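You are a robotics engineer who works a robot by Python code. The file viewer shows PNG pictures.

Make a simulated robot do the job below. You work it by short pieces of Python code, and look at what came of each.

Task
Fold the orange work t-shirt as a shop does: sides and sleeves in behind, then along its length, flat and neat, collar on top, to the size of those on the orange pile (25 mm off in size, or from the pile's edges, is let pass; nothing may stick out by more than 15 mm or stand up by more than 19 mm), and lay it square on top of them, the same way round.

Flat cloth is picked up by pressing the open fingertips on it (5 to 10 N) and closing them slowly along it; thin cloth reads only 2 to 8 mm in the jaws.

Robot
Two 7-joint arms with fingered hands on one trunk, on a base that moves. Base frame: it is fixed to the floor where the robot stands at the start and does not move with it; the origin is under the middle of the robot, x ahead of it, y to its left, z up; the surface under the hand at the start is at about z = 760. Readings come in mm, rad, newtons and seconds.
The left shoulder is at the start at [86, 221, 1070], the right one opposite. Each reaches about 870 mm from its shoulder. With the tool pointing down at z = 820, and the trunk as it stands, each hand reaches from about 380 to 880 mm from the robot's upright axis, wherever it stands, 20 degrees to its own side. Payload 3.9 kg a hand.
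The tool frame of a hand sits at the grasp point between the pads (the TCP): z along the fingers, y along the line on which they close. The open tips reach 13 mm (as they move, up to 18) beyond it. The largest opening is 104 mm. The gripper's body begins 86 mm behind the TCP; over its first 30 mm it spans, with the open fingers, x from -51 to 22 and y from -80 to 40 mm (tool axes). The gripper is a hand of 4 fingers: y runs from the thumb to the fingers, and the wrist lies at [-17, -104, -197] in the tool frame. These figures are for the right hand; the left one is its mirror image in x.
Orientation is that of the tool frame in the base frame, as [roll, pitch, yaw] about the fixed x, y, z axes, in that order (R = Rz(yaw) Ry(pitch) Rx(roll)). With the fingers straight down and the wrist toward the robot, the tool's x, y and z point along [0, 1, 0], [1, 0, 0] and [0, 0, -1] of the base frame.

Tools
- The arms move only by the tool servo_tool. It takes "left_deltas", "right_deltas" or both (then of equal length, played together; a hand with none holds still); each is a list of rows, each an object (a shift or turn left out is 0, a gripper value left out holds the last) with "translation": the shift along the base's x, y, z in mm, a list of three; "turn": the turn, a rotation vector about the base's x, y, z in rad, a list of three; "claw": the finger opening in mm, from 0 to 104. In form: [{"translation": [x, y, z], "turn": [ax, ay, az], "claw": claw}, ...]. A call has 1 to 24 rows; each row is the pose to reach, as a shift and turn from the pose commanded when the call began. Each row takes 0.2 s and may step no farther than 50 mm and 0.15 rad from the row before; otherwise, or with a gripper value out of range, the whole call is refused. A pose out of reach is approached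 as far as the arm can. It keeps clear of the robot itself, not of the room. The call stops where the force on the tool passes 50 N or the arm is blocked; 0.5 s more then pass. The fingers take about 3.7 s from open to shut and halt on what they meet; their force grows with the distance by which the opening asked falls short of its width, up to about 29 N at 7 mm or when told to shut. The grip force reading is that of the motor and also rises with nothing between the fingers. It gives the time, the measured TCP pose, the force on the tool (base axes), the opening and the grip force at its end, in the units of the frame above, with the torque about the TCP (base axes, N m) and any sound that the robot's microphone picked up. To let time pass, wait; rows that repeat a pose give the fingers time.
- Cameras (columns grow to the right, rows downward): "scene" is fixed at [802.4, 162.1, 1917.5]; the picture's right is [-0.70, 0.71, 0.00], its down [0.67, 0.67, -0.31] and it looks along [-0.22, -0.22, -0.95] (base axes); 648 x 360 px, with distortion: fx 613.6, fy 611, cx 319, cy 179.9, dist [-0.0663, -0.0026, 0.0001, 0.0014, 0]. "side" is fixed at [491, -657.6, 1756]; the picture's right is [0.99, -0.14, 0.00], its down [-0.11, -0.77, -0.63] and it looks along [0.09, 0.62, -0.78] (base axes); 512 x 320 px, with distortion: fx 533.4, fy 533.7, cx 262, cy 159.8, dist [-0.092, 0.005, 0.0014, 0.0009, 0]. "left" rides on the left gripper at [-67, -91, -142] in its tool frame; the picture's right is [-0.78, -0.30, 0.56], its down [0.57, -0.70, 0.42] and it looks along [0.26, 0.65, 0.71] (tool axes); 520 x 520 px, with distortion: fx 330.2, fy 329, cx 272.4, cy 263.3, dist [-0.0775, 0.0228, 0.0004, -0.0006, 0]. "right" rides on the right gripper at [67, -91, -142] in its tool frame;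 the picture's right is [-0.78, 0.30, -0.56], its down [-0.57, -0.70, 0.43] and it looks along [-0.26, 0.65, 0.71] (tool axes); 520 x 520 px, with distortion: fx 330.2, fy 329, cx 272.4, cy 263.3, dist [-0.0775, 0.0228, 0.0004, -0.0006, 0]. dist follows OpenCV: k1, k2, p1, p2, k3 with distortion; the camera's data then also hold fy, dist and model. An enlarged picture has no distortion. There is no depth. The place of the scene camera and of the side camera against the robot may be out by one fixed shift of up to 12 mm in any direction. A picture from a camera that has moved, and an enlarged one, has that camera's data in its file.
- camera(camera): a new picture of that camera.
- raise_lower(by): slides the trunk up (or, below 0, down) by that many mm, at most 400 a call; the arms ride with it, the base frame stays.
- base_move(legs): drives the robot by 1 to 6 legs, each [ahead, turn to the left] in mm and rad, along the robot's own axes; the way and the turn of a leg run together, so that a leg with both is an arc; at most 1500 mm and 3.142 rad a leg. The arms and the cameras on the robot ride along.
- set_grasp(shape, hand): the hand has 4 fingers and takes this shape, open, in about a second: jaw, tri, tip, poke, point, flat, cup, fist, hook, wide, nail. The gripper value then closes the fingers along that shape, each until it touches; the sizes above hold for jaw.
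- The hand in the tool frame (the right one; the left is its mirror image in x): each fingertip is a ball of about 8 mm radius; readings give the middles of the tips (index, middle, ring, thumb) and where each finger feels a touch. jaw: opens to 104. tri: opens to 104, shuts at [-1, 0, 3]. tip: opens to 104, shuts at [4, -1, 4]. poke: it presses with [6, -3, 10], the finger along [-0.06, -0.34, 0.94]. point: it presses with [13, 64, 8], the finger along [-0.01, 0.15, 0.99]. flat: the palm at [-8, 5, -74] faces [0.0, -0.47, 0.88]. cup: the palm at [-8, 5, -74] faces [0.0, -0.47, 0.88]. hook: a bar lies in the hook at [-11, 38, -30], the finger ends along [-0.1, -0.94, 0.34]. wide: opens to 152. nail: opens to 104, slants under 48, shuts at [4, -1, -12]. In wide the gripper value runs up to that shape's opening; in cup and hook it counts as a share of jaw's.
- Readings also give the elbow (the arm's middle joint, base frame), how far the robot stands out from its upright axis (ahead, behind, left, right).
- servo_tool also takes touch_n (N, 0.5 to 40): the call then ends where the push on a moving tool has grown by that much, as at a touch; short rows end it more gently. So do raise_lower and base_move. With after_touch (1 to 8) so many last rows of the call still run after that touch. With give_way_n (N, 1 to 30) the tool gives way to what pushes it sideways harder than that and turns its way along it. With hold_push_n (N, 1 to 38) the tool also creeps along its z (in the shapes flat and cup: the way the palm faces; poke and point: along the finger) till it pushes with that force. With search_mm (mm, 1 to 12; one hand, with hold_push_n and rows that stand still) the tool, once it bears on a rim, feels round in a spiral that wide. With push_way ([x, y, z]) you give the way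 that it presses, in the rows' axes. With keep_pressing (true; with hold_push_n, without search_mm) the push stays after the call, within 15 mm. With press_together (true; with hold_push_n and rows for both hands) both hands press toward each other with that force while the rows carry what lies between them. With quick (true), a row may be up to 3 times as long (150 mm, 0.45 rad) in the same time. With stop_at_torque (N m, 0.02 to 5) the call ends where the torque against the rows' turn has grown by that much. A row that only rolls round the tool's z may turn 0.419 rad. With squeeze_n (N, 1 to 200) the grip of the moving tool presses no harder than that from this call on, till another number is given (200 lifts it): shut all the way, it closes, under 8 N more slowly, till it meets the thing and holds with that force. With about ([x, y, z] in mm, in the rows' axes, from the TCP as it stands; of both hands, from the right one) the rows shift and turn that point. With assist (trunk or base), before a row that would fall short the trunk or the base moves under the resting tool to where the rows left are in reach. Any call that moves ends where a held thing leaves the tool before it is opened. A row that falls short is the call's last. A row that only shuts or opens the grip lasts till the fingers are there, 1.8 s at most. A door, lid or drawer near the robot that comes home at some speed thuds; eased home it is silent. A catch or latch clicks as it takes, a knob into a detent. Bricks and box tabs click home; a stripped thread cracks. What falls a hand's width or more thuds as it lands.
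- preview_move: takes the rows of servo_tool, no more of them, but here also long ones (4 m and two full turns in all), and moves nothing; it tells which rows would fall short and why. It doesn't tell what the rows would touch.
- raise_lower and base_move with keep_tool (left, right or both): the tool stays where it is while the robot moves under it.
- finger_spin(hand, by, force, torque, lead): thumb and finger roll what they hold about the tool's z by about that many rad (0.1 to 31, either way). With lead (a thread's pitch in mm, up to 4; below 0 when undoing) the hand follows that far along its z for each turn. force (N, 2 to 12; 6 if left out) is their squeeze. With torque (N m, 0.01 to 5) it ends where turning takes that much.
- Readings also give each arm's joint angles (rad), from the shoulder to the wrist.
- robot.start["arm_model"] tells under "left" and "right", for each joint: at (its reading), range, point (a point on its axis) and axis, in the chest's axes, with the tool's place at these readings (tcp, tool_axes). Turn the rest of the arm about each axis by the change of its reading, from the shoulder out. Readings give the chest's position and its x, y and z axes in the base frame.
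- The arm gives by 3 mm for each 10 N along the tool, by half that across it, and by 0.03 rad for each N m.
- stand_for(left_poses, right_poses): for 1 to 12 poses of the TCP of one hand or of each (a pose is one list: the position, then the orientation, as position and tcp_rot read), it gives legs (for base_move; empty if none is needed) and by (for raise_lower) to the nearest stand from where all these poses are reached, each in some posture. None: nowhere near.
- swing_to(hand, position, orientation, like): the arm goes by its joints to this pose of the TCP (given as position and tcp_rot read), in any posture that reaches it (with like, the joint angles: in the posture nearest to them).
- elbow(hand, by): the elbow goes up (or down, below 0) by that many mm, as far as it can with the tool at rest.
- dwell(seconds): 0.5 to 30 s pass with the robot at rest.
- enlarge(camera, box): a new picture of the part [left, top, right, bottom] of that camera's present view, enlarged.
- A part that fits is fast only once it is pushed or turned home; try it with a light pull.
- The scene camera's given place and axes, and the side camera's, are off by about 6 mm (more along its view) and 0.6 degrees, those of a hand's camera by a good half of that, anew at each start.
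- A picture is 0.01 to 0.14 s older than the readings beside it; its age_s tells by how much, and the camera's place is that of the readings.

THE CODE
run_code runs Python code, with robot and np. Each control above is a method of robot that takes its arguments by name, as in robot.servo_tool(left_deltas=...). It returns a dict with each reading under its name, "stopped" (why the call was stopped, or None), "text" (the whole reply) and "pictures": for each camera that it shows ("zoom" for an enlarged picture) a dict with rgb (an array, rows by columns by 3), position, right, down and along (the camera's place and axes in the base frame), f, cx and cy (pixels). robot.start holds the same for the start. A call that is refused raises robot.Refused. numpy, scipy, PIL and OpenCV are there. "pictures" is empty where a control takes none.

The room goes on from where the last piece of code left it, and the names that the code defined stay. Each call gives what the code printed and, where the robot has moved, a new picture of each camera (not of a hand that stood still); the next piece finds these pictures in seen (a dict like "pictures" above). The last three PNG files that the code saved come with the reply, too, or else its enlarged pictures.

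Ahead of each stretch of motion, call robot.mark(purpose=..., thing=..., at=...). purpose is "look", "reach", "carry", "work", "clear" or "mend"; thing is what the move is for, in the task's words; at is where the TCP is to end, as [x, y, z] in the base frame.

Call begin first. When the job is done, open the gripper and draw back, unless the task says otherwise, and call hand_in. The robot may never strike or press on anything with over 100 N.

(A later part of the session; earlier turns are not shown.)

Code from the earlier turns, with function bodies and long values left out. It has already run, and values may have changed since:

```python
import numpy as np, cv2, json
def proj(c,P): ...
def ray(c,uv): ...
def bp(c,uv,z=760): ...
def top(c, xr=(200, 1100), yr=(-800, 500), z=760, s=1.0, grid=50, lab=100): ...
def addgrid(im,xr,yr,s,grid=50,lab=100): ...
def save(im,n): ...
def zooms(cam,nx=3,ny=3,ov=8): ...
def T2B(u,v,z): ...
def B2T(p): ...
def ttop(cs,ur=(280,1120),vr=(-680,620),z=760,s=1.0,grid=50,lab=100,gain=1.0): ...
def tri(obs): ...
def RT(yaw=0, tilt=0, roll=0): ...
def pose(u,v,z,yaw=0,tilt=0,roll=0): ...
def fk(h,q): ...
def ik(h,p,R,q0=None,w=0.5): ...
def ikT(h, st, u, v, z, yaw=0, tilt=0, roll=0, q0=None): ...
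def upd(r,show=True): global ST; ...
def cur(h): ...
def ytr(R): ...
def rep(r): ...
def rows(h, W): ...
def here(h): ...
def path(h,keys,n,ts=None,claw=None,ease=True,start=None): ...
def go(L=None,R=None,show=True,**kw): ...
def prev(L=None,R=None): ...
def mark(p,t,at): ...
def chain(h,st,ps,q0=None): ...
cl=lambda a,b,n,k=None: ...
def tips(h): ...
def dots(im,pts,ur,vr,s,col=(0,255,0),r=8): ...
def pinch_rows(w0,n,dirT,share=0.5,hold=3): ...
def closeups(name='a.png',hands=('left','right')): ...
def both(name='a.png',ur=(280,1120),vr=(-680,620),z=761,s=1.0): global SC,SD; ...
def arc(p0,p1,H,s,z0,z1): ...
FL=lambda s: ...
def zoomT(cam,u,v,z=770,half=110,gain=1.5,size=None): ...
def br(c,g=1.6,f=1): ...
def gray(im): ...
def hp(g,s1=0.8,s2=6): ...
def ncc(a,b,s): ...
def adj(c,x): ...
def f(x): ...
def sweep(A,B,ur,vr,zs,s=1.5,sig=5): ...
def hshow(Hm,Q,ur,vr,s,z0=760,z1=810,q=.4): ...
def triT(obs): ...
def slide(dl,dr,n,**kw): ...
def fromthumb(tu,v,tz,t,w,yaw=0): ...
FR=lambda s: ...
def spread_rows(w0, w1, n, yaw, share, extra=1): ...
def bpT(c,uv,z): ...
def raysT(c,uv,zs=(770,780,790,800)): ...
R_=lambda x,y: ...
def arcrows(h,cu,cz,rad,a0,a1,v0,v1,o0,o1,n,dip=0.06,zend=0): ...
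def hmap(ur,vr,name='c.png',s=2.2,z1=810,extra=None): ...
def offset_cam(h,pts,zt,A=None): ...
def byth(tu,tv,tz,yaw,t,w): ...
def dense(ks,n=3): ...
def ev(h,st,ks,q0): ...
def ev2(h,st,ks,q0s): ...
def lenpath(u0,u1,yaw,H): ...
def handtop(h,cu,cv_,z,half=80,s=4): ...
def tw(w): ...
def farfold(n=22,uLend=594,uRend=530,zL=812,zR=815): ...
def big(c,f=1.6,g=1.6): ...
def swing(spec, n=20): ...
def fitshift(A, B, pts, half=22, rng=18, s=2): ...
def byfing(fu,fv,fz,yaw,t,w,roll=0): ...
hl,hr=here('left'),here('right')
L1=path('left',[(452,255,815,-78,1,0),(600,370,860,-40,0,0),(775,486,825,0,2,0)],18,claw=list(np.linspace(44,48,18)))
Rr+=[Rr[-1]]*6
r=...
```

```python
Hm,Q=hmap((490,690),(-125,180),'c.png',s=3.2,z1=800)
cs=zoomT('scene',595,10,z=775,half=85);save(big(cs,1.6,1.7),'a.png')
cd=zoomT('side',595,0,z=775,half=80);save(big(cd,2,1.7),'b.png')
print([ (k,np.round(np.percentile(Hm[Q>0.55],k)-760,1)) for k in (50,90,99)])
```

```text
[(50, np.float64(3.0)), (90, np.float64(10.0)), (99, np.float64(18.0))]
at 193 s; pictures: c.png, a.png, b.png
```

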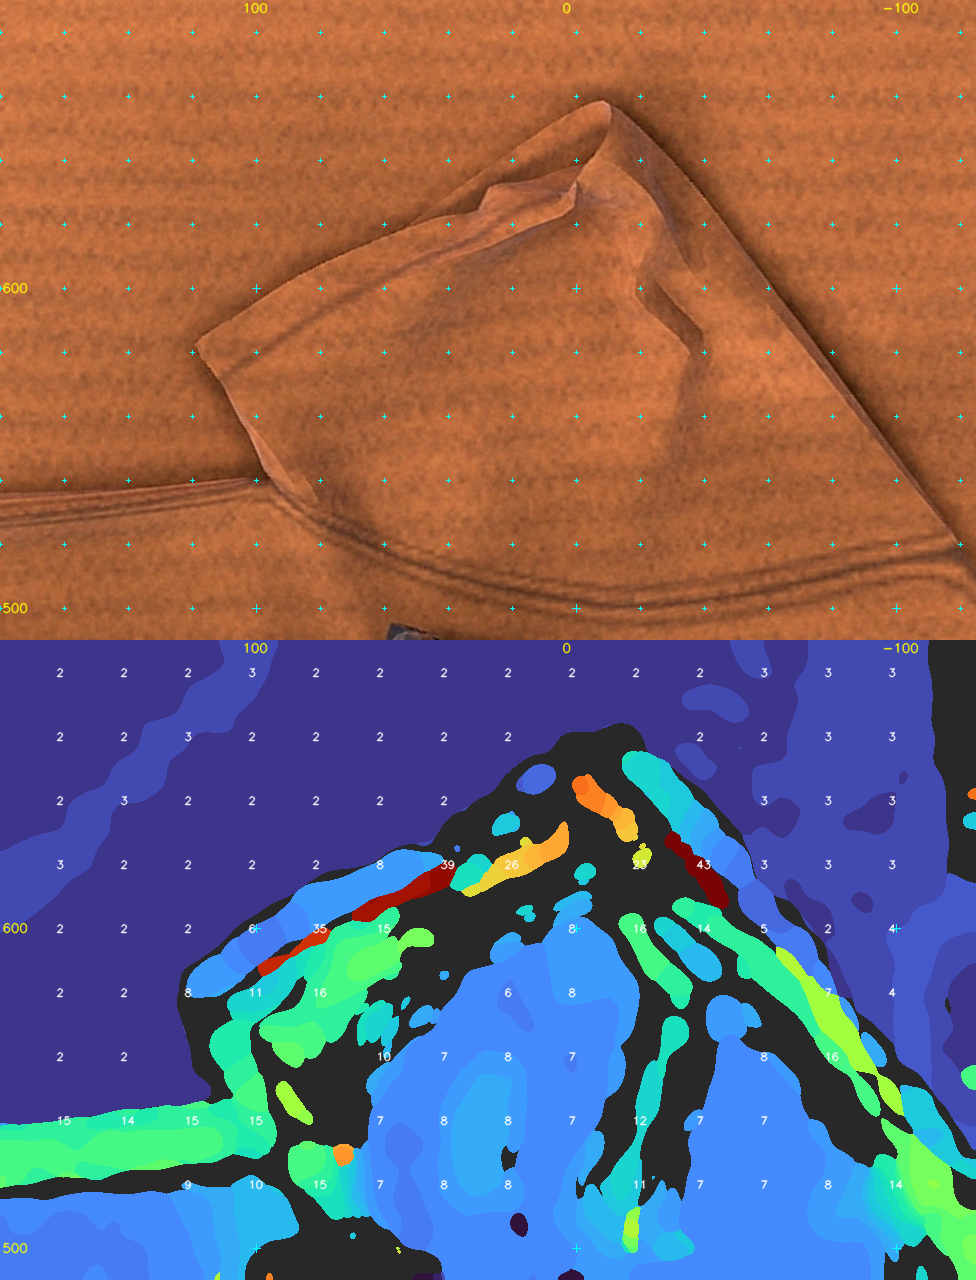

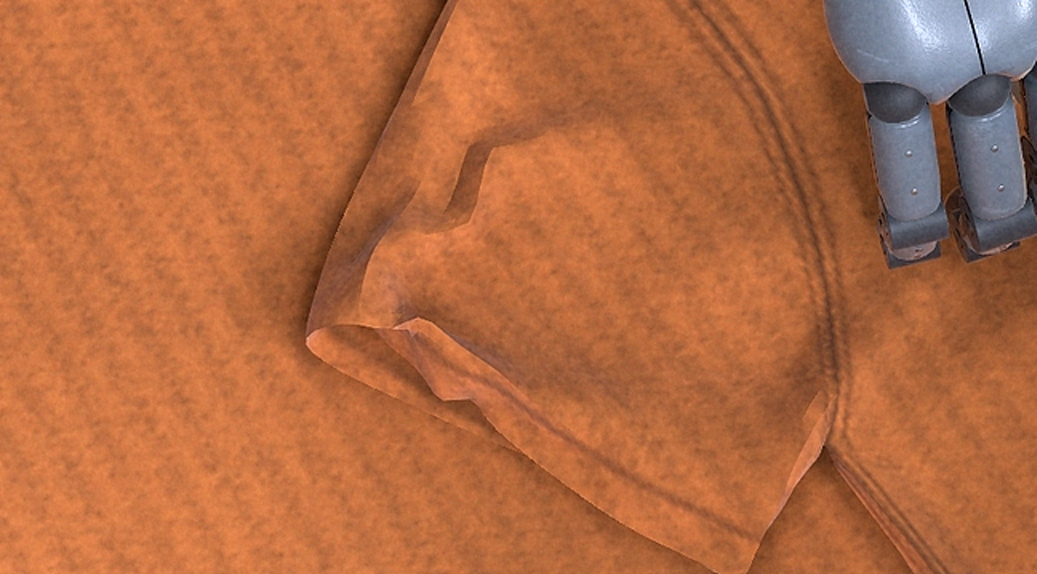

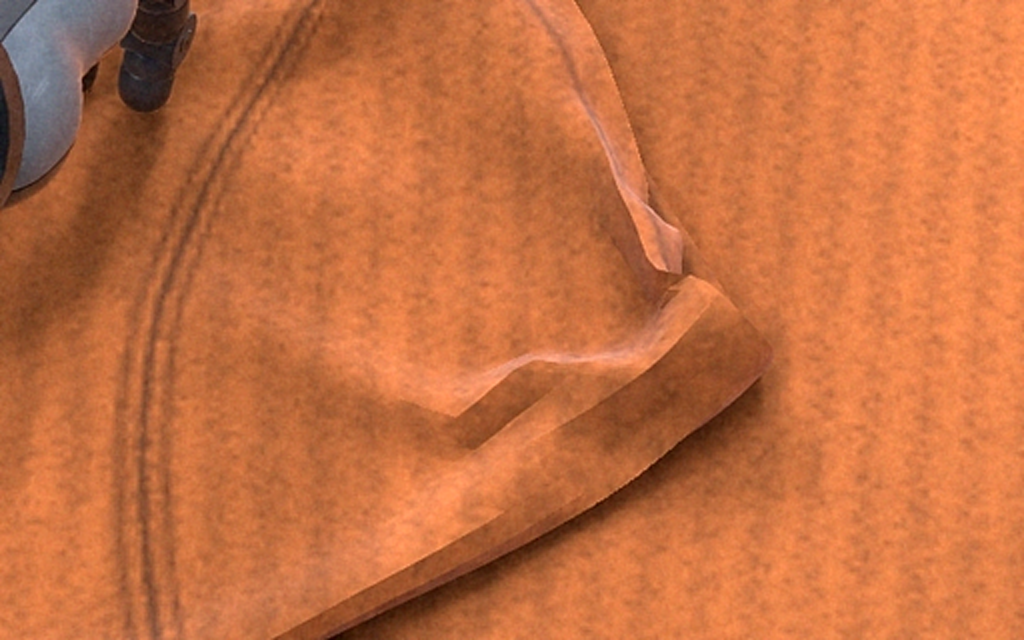

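```python
mark('mend','shoulder end of the near fold',(438,-114,779))
L1=path('left',[(452,255,815,-78,1,0),(600,370,860,-40,0,0),(775,486,825,0,2,0)],22,claw=list(np.linspace(44,48,22)))
Rr=path('right',[(448,20,800,82,1,0),(466,-50,812,92,1,0),(470,-102,797,98,1,0),(466,-104,779,98,1,0)],14,claw=list(np.linspace(61,50,14)))
Rr+=path('right',[(436,-112,778.5,98,1,0)],8,claw=50,start=np.array(Rr[-1][:6]))
r=prev(L1,Rr)
if 'every row is in reach' in r['text']:
    r=go(L1,Rr)
    Hm,Q=hmap((470,690),(-125,180),'c.png',s=3.0,z1=800)
    both('a.png',ur=(380,860),vr=(-260,580),s=1.3)
```

```text
right hand would fall short: row 10, 11, 12 (row 10: joint 3, 4 at its end (1 is at the shoulder); short by 14.0 mm and 0.035 rad; another posture of the arm reaches the last pose; with assist the robot looks for a place from which the rows are in reach)
left fingertips at the last pose, as now bent (base frame): [[903.0, 247.0, 822.0], [906.0, 267.0, 822.0], [906.0, 288.0, 826.0], [849.0, 271.0, 822.0]]
right fingertips at the last pose, as now bent (base frame): [[386.0, -183.0, 776.0], [406.0, -185.0, 776.0], [428.0, -188.0, 780.0], [386.0, -264.0, 775.0]]
at 193 s; pictures: scene, side
```

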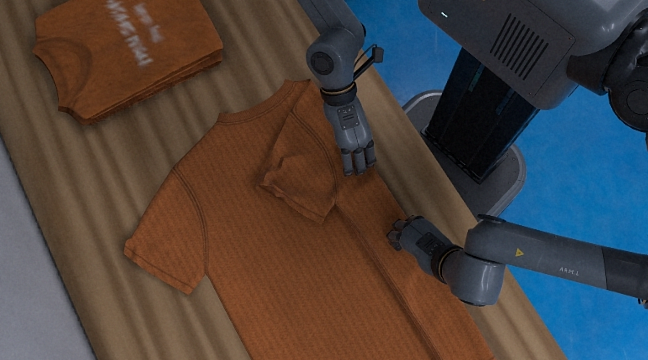

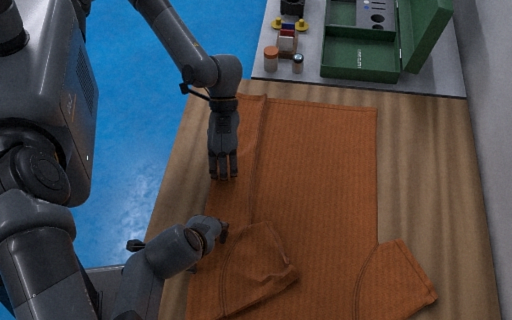

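```python
Rr=path('right',[(448,22,793,83,1,0),(472,-45,795,96,1,0),(472,-100,790,104,1,0),(468,-104,779,104,1,0)],14,claw=list(np.linspace(61,50,14)))
Rr+=path('right',[(438,-112,778.5,104,1,0)],8,claw=50,start=np.array(Rr[-1][:6]))
r=prev(L1,Rr)
if 'every row is in reach' in r['text']:
    r=go(L1,Rr)
    Hm,Q=hmap((470,690),(-125,180),'c.png',s=3.0,z1=800)
    both('a.png',ur=(380,860),vr=(-260,580),s=1.3)
```

```text
every row is in reach
left fingertips at the last pose, as now bent (base frame): [[903.0, 247.0, 822.0], [906.0, 267.0, 822.0], [906.0, 288.0, 826.0], [849.0, 271.0, 822.0]]
right fingertips at the last pose, as now bent (base frame): [[383.0, -184.0, 776.0], [404.0, -184.0, 776.0], [426.0, -185.0, 780.0], [392.0, -265.0, 775.0]]
t 197.7 stopped: None
  left T [775.3 485.7 824.1] ytr [-0.1  2.1 -0.1] F [-0.3  0.4  0.2] w 46.8 g 0.1 q [ 0.76  0.82 -0.86  1.27  0.92 -0.75  0.32]
  right T [ 438.3 -113.2  778.8] ytr [104.3   1.1  -0.2] F [ 0.1 -0.5  0. ] w 50.8 g 0.1 q [ 1.3   1.74 -2.33  2.51  1.6  -0.22 -1.07]
  base [150.2  40.8] 15.2 chest z 1198.4
   left joints allow a turn about the tool's z of [0.873, -1.745]
   right joints allow a turn about the tool's z of [0.0, -2.793]
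at 198 s; pictures: scene, right, left, side, c.png, a.png, b.png
```

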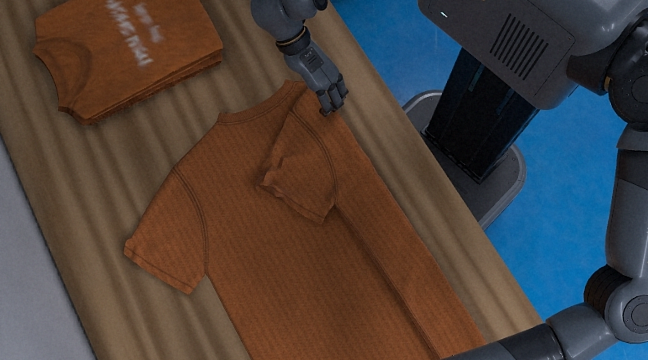

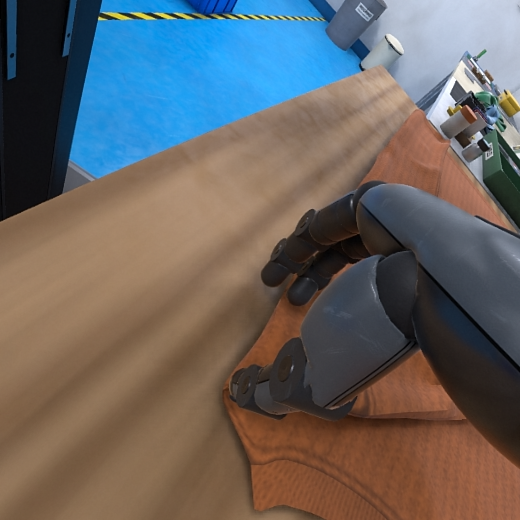

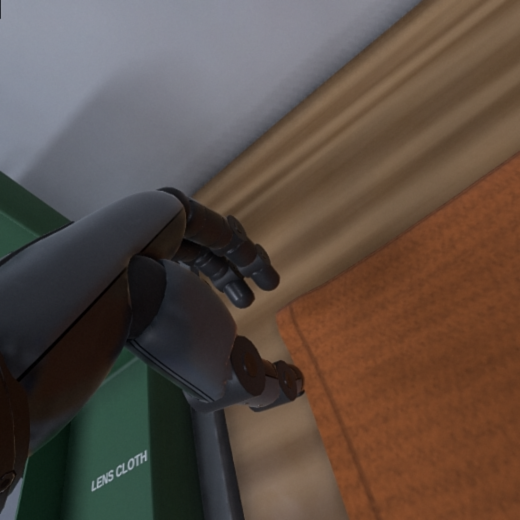

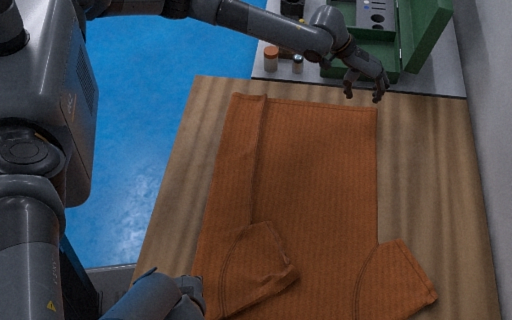

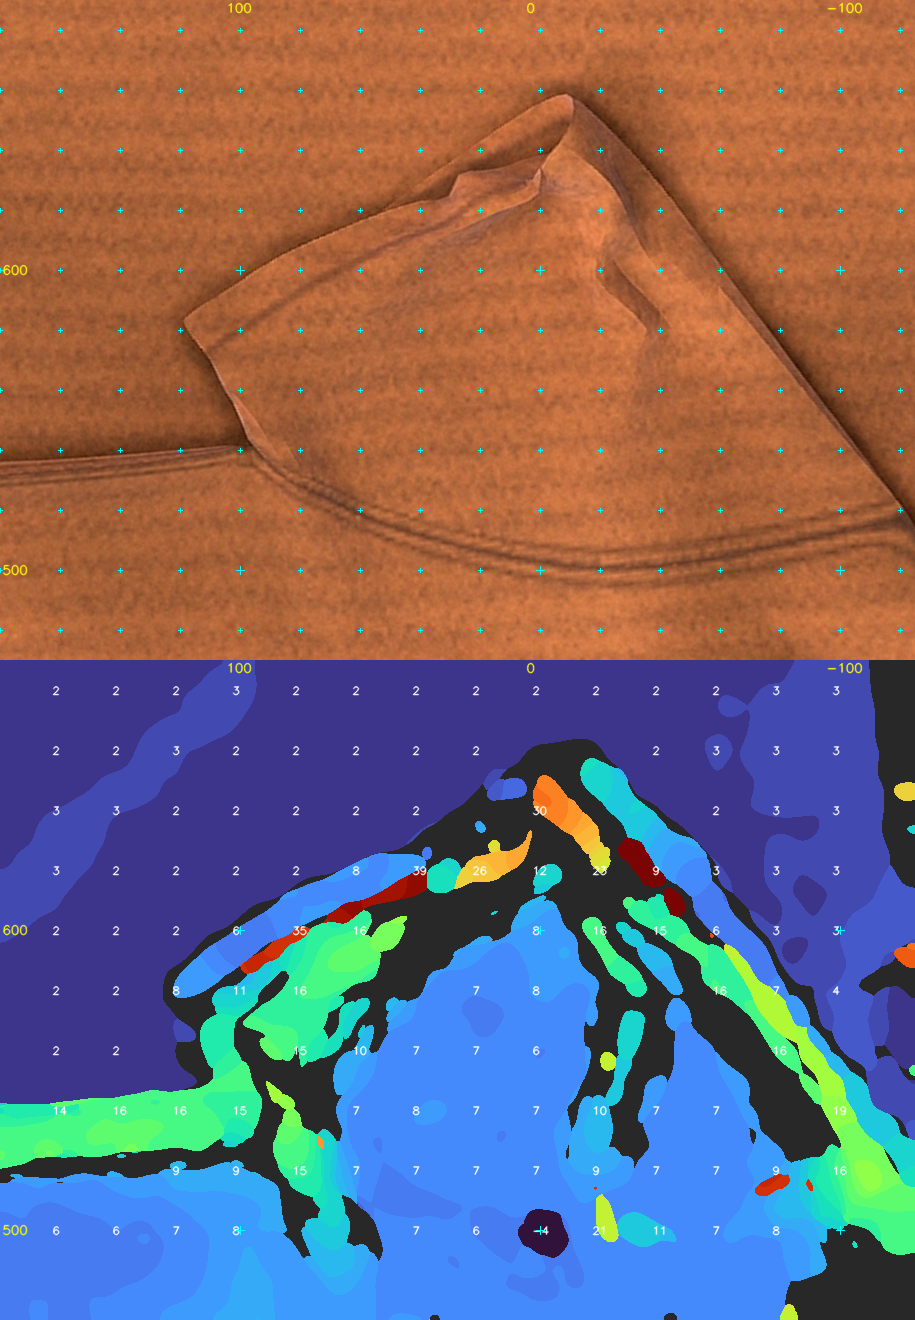

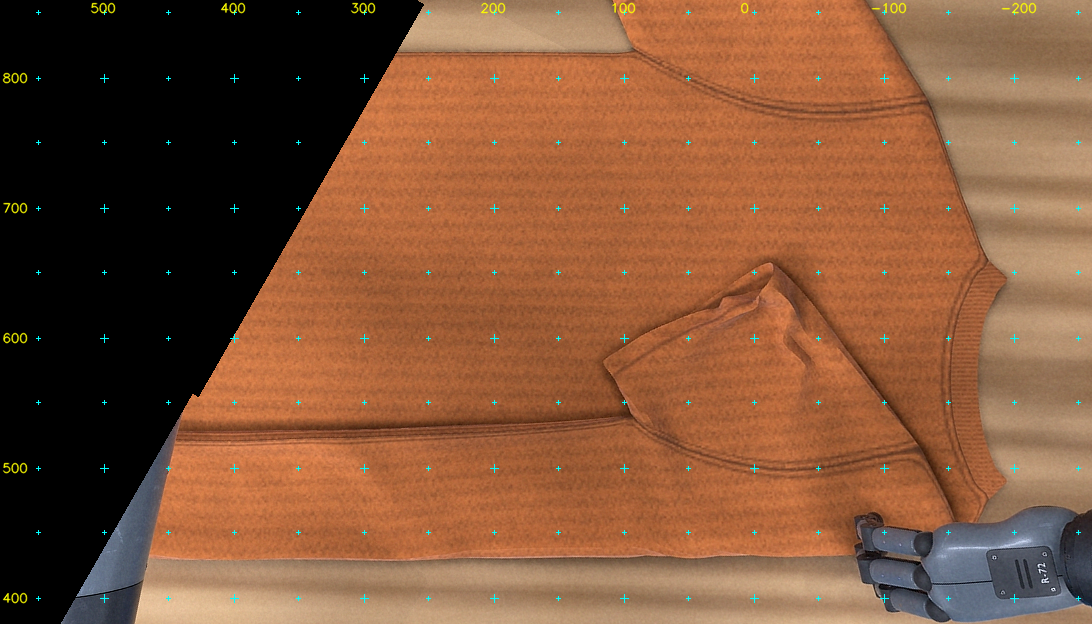

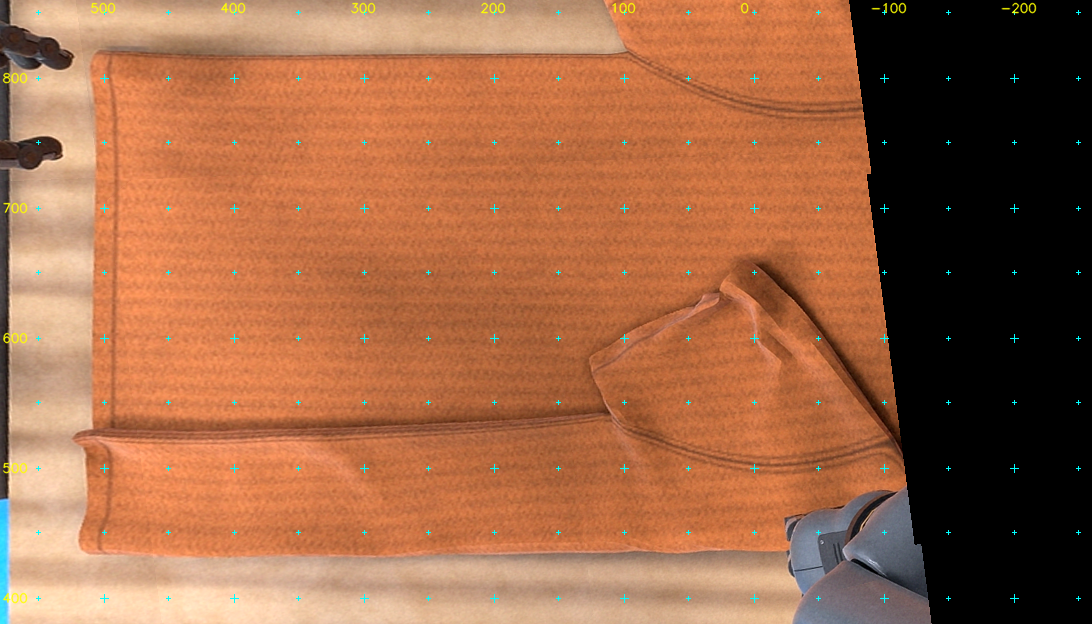

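```python
mark('mend','near sleeve tip of the orange t-shirt',(610,-12,780))
k0=byfing(598,9,800,-52,-10,40);k1=byfing(599,8,776,-52,-10,40);k2=byfing(623,-27,775,-52,-10,40)
Rr=path('right',[(446,-108,797,100,1,0),(520,-60,825,60,0,0),(585,10,830,-5,-5,0),k0[:6]],24,claw=list(np.linspace(48,40,24)))
r=prev(R=Rr)
if 'every row is in reach' in r['text']:
    r=go(R=Rr)
    print(tips('right'))
    save(handtop('right',615,0,772,half=75,s=5),'c.png')
    cs=zoomT('scene',610,10,z=775,half=95);save(big(cs,1.6,1.7),'a.png')
```

```text
right hand would fall short: row 2, 3, 4, 5, 6, 7, 8 (row 2: joint 3, 4 at its end (1 is at the shoulder); short by 11.0 mm and 0.035 rad; another posture of the arm reaches the last pose; with assist the robot looks for a place from which the rows are in reach)
right fingertips at the last pose, as now bent (base frame): [[590.0, -149.0, 799.0], [570.0, -157.0, 799.0], [551.0, -166.0, 803.0], [555.0, -92.0, 812.0]]
at 198 s; pictures: scene, side
```

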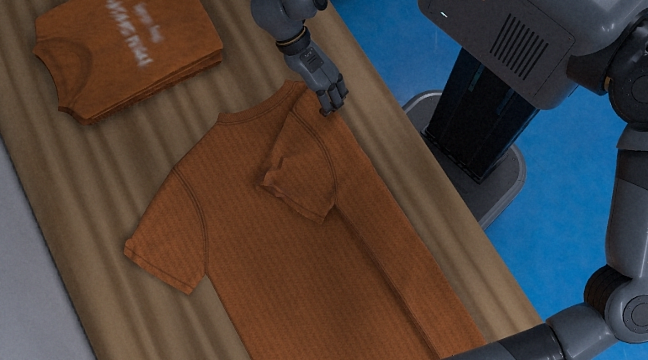

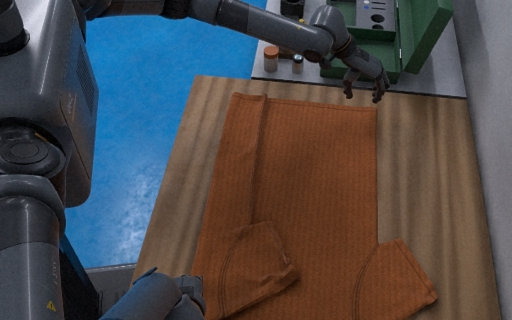

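```python
ok=None
for keys in ([(446,-102,790,106,1,0),(500,-45,803,100,0,0),(580,-5,825,55,0,0),(595,18,825,-5,-5,0),k0[:6]],
             [(442,-104,791,106,1,5),(500,-45,805,100,0,4),(580,-5,825,55,0,0),(595,18,825,-5,-5,0),k0[:6]],
             [(442,-104,791,106,1,-5),(500,-45,805,100,0,-4),(580,-5,825,55,0,0),(595,18,825,-5,-5,0),k0[:6]]):
    Rr=path('right',keys,24,claw=list(np.linspace(48,40,24)),ease=False)
    try: r=prev(R=Rr)
    except Exception as e: print(e);continue
    if 'every row is in reach' in r['text']: ok=Rr;break
if ok:
    W=np.array([w[:6] for w in ok]);print(np.abs(np.diff(W,axis=0)).max(0))
```

```text
every row is in reach
right fingertips at the last pose, as now bent (base frame): [[590.0, -149.0, 799.0], [570.0, -157.0, 799.0], [551.0, -166.0, 803.0], [555.0, -92.0, 812.0]]
[14.93080951 16.66153918  4.62027112 10.22945906  1.05415839  0.        ]
at 198 s; pictures: scene, side
```

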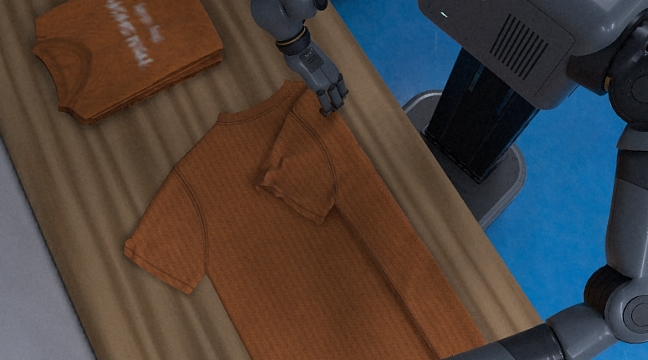

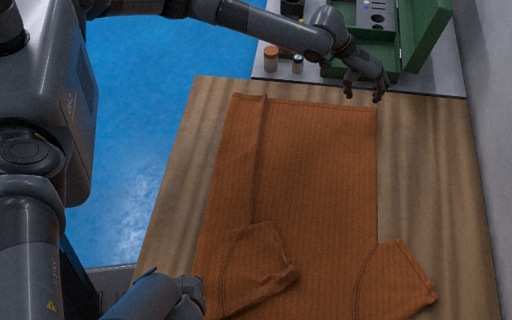

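```python
def golong(L=None,R=None,**kw):
    n=len(L if L is not None else R);k=int(np.ceil(n/24));m=int(np.ceil(n/k))
    for i in range(0,n,m):
        r=go(None if L is None else L[i:i+m],None if R is None else R[i:i+m],show=(i+m>=n),**kw)
        if r['stopped']: print('STOPPED',r['stopped']);rep(r);break
    return r
keys=[(443,-104,790,106,1,0),(500,-45,804,100,0,0),(580,-5,825,55,0,0),(595,18,825,-5,-5,0),k0[:6]]
Rr=path('right',keys,30,claw=list(np.linspace(48,40,30)),ease=False)
W=np.array([w[:6] for w in Rr]);print(np.abs(np.diff(W,axis=0)).max(0),np.round(W[:3],1))
r=prev(R=Rr[:15])
if 'every row is in reach' in r['text']:
    r=golong(R=Rr)
    print(tips('right'))
    save(handtop('right',615,0,772,half=75,s=5),'c.png')
    cs=zoomT('scene',610,10,z=775,half=95);save(big(cs,1.6,1.7),'a.png')
```

```text
[12.78693655 13.26350495  4.32141218  8.1935154   0.8471919   0.        ] [[ 4.430e+02 -1.039e+02  7.900e+02  1.060e+02  1.000e+00  0.000e+00]
 [ 4.512e+02 -9.250e+01  7.943e+02  1.057e+02  8.000e-01  0.000e+00]
 [ 4.625e+02 -7.940e+01  7.974e+02  1.048e+02  5.000e-01  0.000e+00]]
every row is in reach
right fingertips at the last pose, as now bent (base frame): [[571.0, -129.0, 821.0], [586.0, -144.0, 821.0], [600.0, -159.0, 825.0], [530.0, -183.0, 822.0]]
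t 204.8 stopped: None
  left T [774.7 485.8 824.5] ytr [-0.1  2.2 -0.1] F [-0.4  0.1  0.2] w 46.8 g 0.0 q [ 0.76  0.82 -0.86  1.28  0.92 -0.75  0.32]
  right T [580.5  30.1 809. ] ytr [-51.6  -9.9   0.3] F [-0.  -0.3 -0.1] w 40.3 g 0.1 q [ 0.51  0.74 -1.14  2.17  0.46 -2.    2.46]
  base [150.2  40.8] 15.2 chest z 1197.8
   right joints allow a turn about the tool's z of [0.349, -6.283]
[[604.37854517  14.17440261 799.93066716]
 [588.22102439   1.87357739 800.6046264 ]
 [572.34017525 -11.28584555 804.37798279]
 [562.31711065  52.44723924 811.08708696]]
at 205 s; pictures: scene, right, side, c.png, a.png
```

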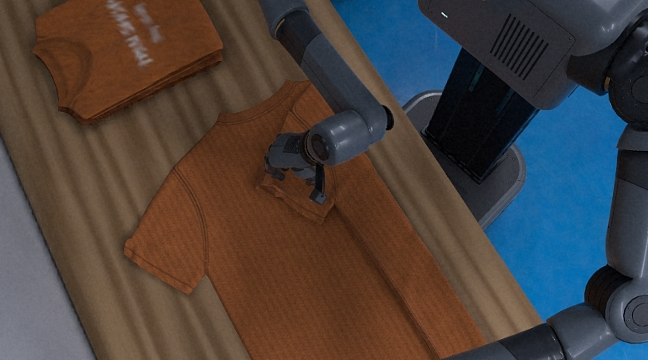

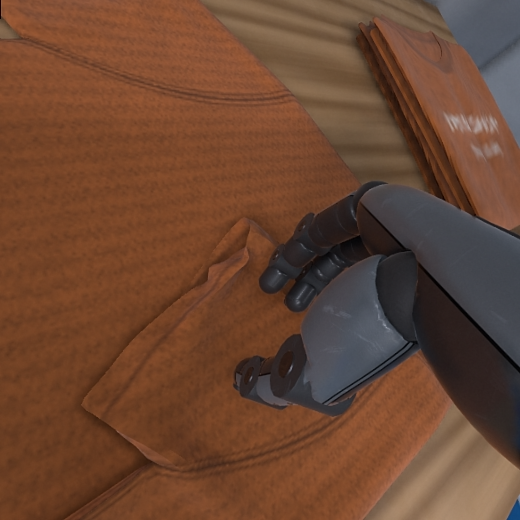

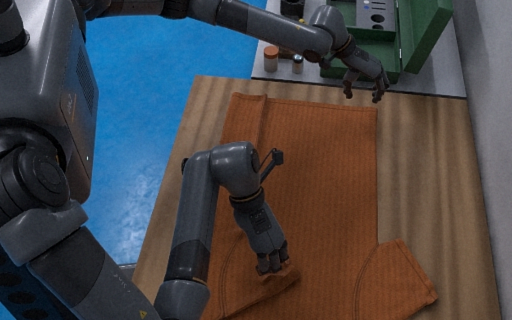

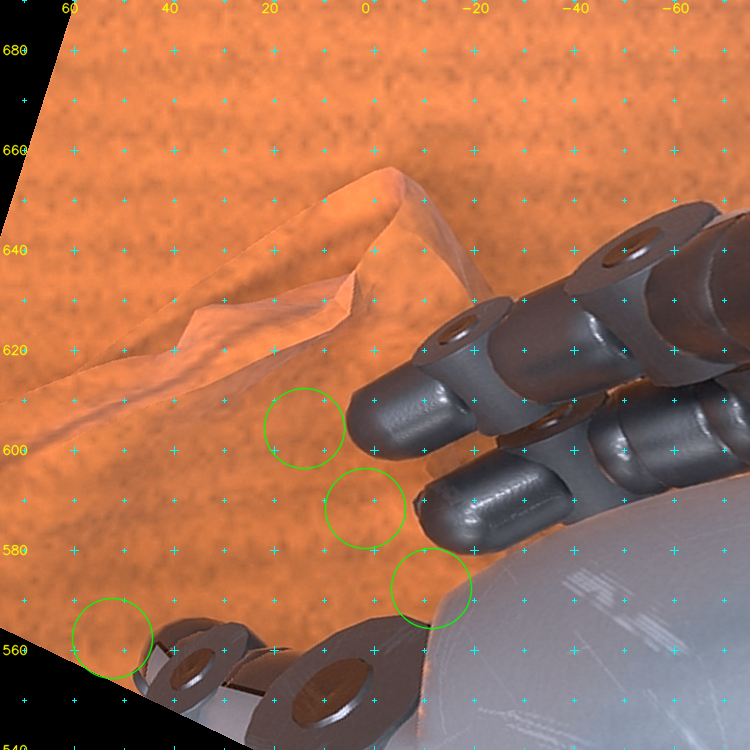

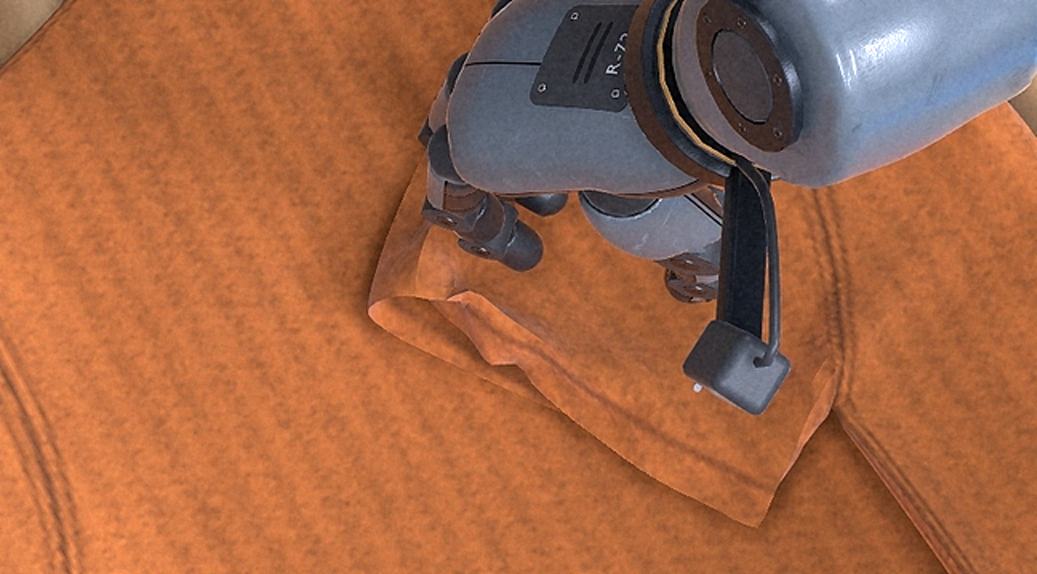

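```python
k1=byfing(603,6,777,-52,-8,40);k2=byfing(626,-27,776,-52,-8,40)
Rr=path('right',[k1[:6]],4,claw=40)+path('right',[k2[:6]],9,claw=40,start=np.array(k1[:6]))
r=go(R=Rr)
print(tips('right'))
save(handtop('right',620,0,772,half=75,s=5),'c.png')
cs=zoomT('scene',610,10,z=775,half=95);save(big(cs,1.6,1.7),'a.png')
cd=zoomT('side',605,-10,z=775,half=80);save(big(cd,2,1.7),'b.png')
```

```text
t 207.8 stopped: None
  left T [774.7 485.8 824.3] ytr [-0.1  2.2 -0.1] F [-0.4  0.1  0.2] w 46.8 g 0.1 q [ 0.76  0.82 -0.86  1.28  0.92 -0.75  0.32]
  right T [609.6  -5.1 784. ] ytr [-52.2  -7.8   0. ] F [-0.3 -0.5  0.4] w 40.0 g 0.1 q [ 0.49  0.82 -1.15  2.11  0.43 -1.89  2.42]
  base [150.2  40.8] 15.2 chest z 1198.0
   right joints allow a turn about the tool's z of [0.524, -6.283]
[[633.40338308 -21.50366414 775.87287163]
 [617.12170781 -33.63449553 776.63443578]
 [601.05244235 -46.52827476 780.52534374]
 [591.50732827  17.47024413 785.04865852]]
at 208 s; pictures: scene, right, side, c.png, a.png, b.png
```

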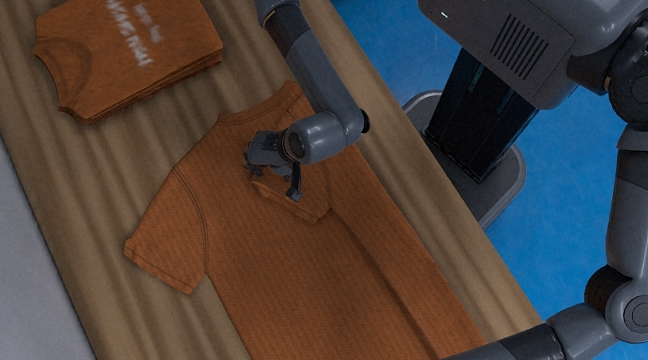

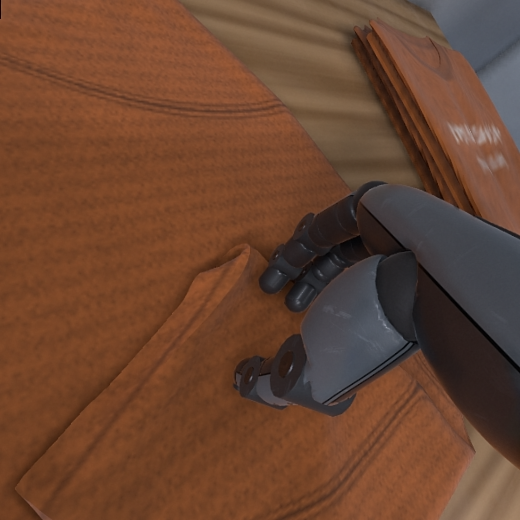

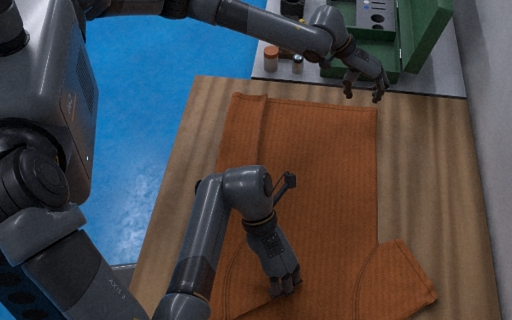

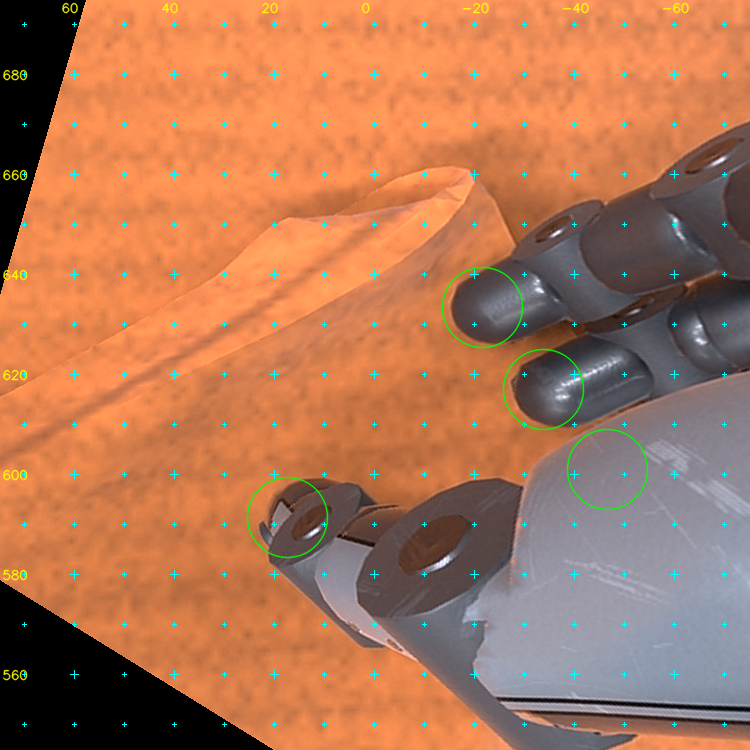

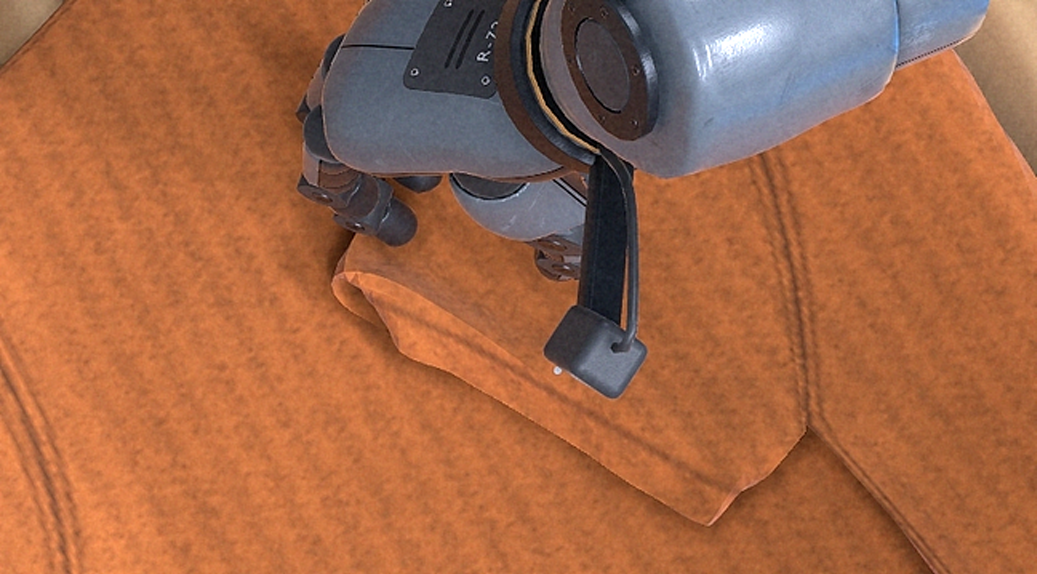

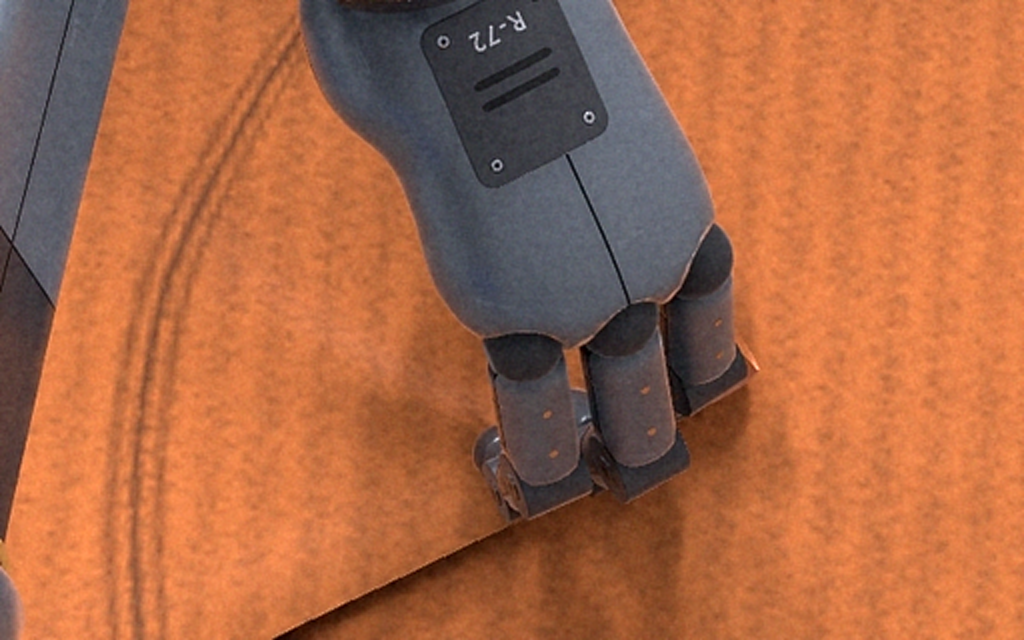

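```python
Hm,Q=hmap((850,970),(-80,130),'c.png',s=4.5,z1=800)
cs=zoomT('scene',915,-10,z=775,half=55);save(big(cs,1.6,1.7),'a.png')
cd=zoomT('side',915,-15,z=775,half=50);save(big(cd,2,1.7),'b.png')
```

```text
at 208 s; pictures: c.png, a.png, b.png
```

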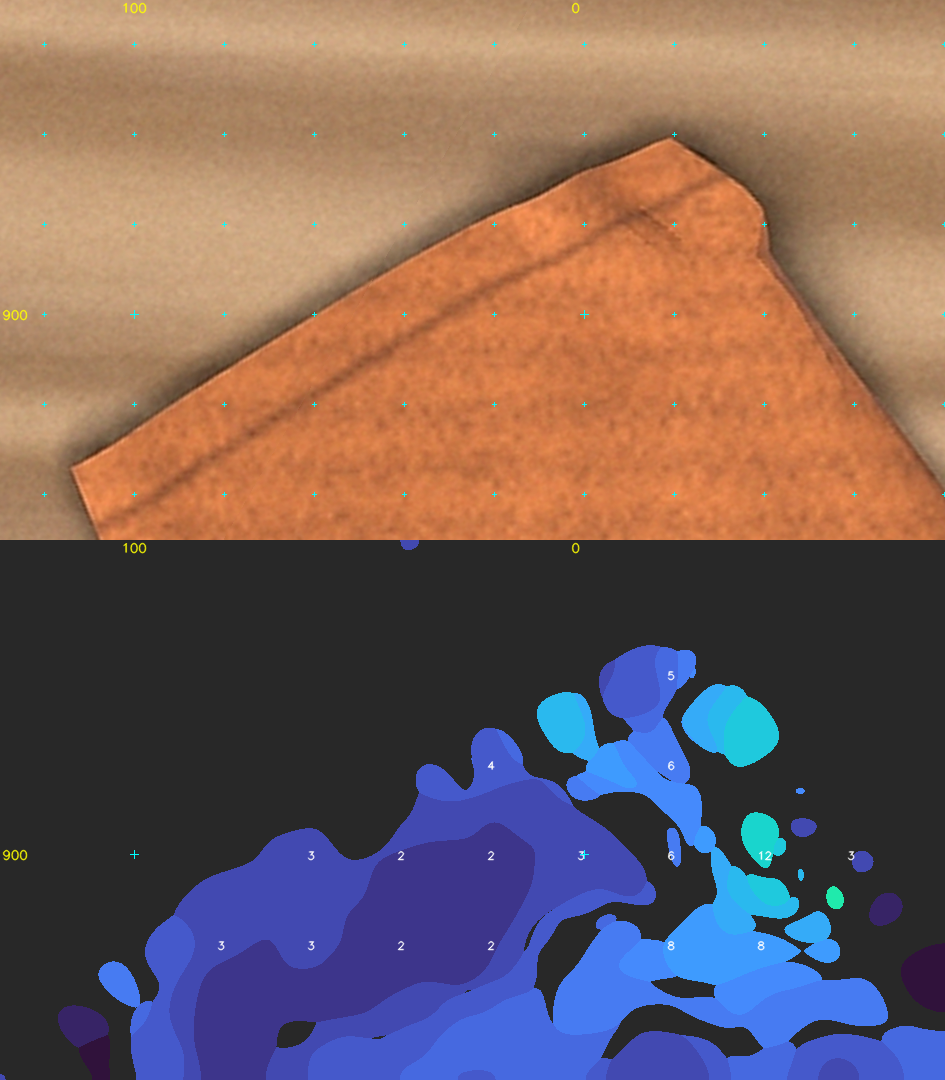

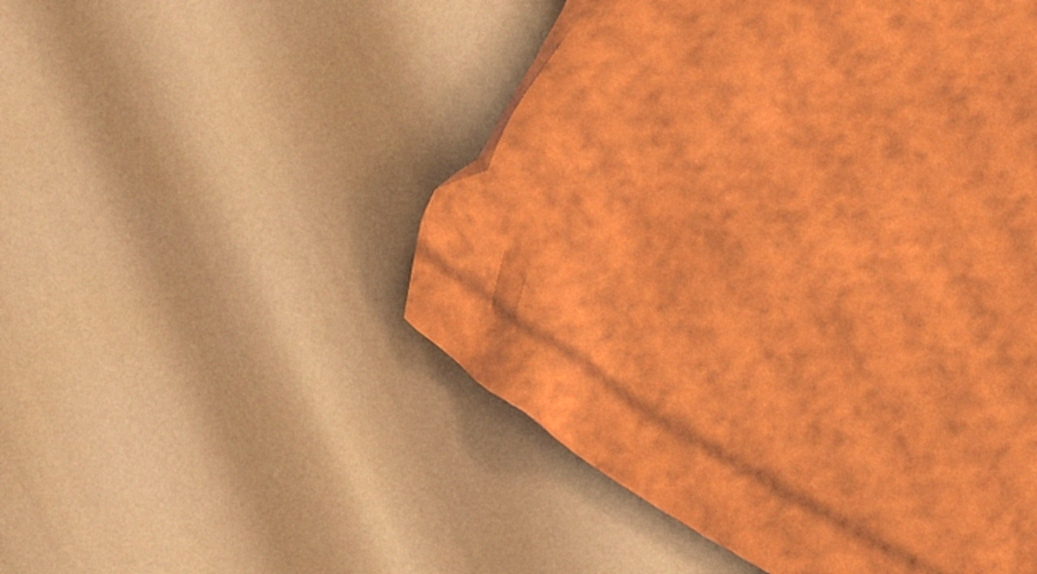

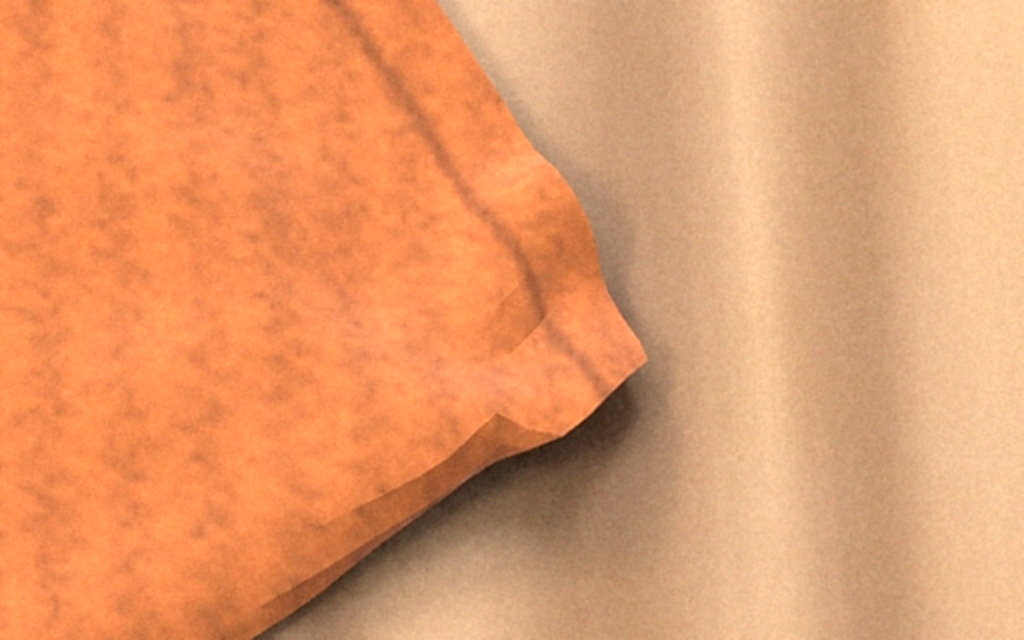

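```python
mark('reach','far sleeve tip and hem corner of the orange t-shirt',(898,-5,768))
Rr=path('right',[(613,-8,812,-52,-7,0),(760,-8,850,-46,-2,0),(895,-4,802,-40,1.5,0)],14,claw=44)
L1=path('left',[(793,494,803,0,1.5,0)],14,claw=44)
r=prev(L1,Rr)
if 'every row is in reach' in r['text']:
    r=go(L1,Rr)
    print(tips('left'),tips('right'))
    save(np.hstack([handtop('left',795,490,766,half=60,s=5),handtop('right',905,-5,759,half=60,s=5)]),'c.png')
    Hm,Q=hmap((470,700),(-125,180),'a.png',s=3.0,z1=800)
```

```text
every row is in reach
left fingertips at the last pose, as now bent (base frame): [[924.0, 249.0, 800.0], [929.0, 269.0, 800.0], [935.0, 290.0, 804.0], [865.0, 275.0, 800.0]]
right fingertips at the last pose, as now bent (base frame): [[886.0, -258.0, 799.0], [869.0, -269.0, 799.0], [852.0, -281.0, 803.0], [846.0, -216.0, 799.0]]
t 211.4 stopped: None
  left T [793.  494.1 803.7] ytr [-0.1  1.7  0.1] F [-0.6 -0.2  0.1] w 42.5 g 0.0 q [ 0.82  0.72 -0.89  1.08  0.98 -0.7   0.21]
  right T [895.2  -3.6 802.7] ytr [-39.8   1.3  -0.1] F [-0.2 -0.4  0. ] w 43.2 g 0.1 q [ 0.97  0.57 -1.2   1.09  0.52 -1.38  1.83]
  base [150.2  40.8] 15.2 chest z 1198.5
   left joints allow a turn about the tool's z of [0.524, -1.396]
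   right joints allow a turn about the tool's z of [0.524, -1.396]
[[822.21827356 484.72622801 800.74409018]
 [823.45645258 505.02416741 800.72024007]
 [823.27754007 525.71668249 804.65696588]
 [762.73730234 494.2328887  799.80203592]] [[923.76196432 -15.98500773 799.65655412]
 [910.65869932 -31.22913207 799.98989972]
 [897.86234813 -47.24134582 803.54129483]
 [871.17199392  15.08200562 798.51388427]]
at 211 s; pictures: scene, right, left, side, c.png, a.png
```

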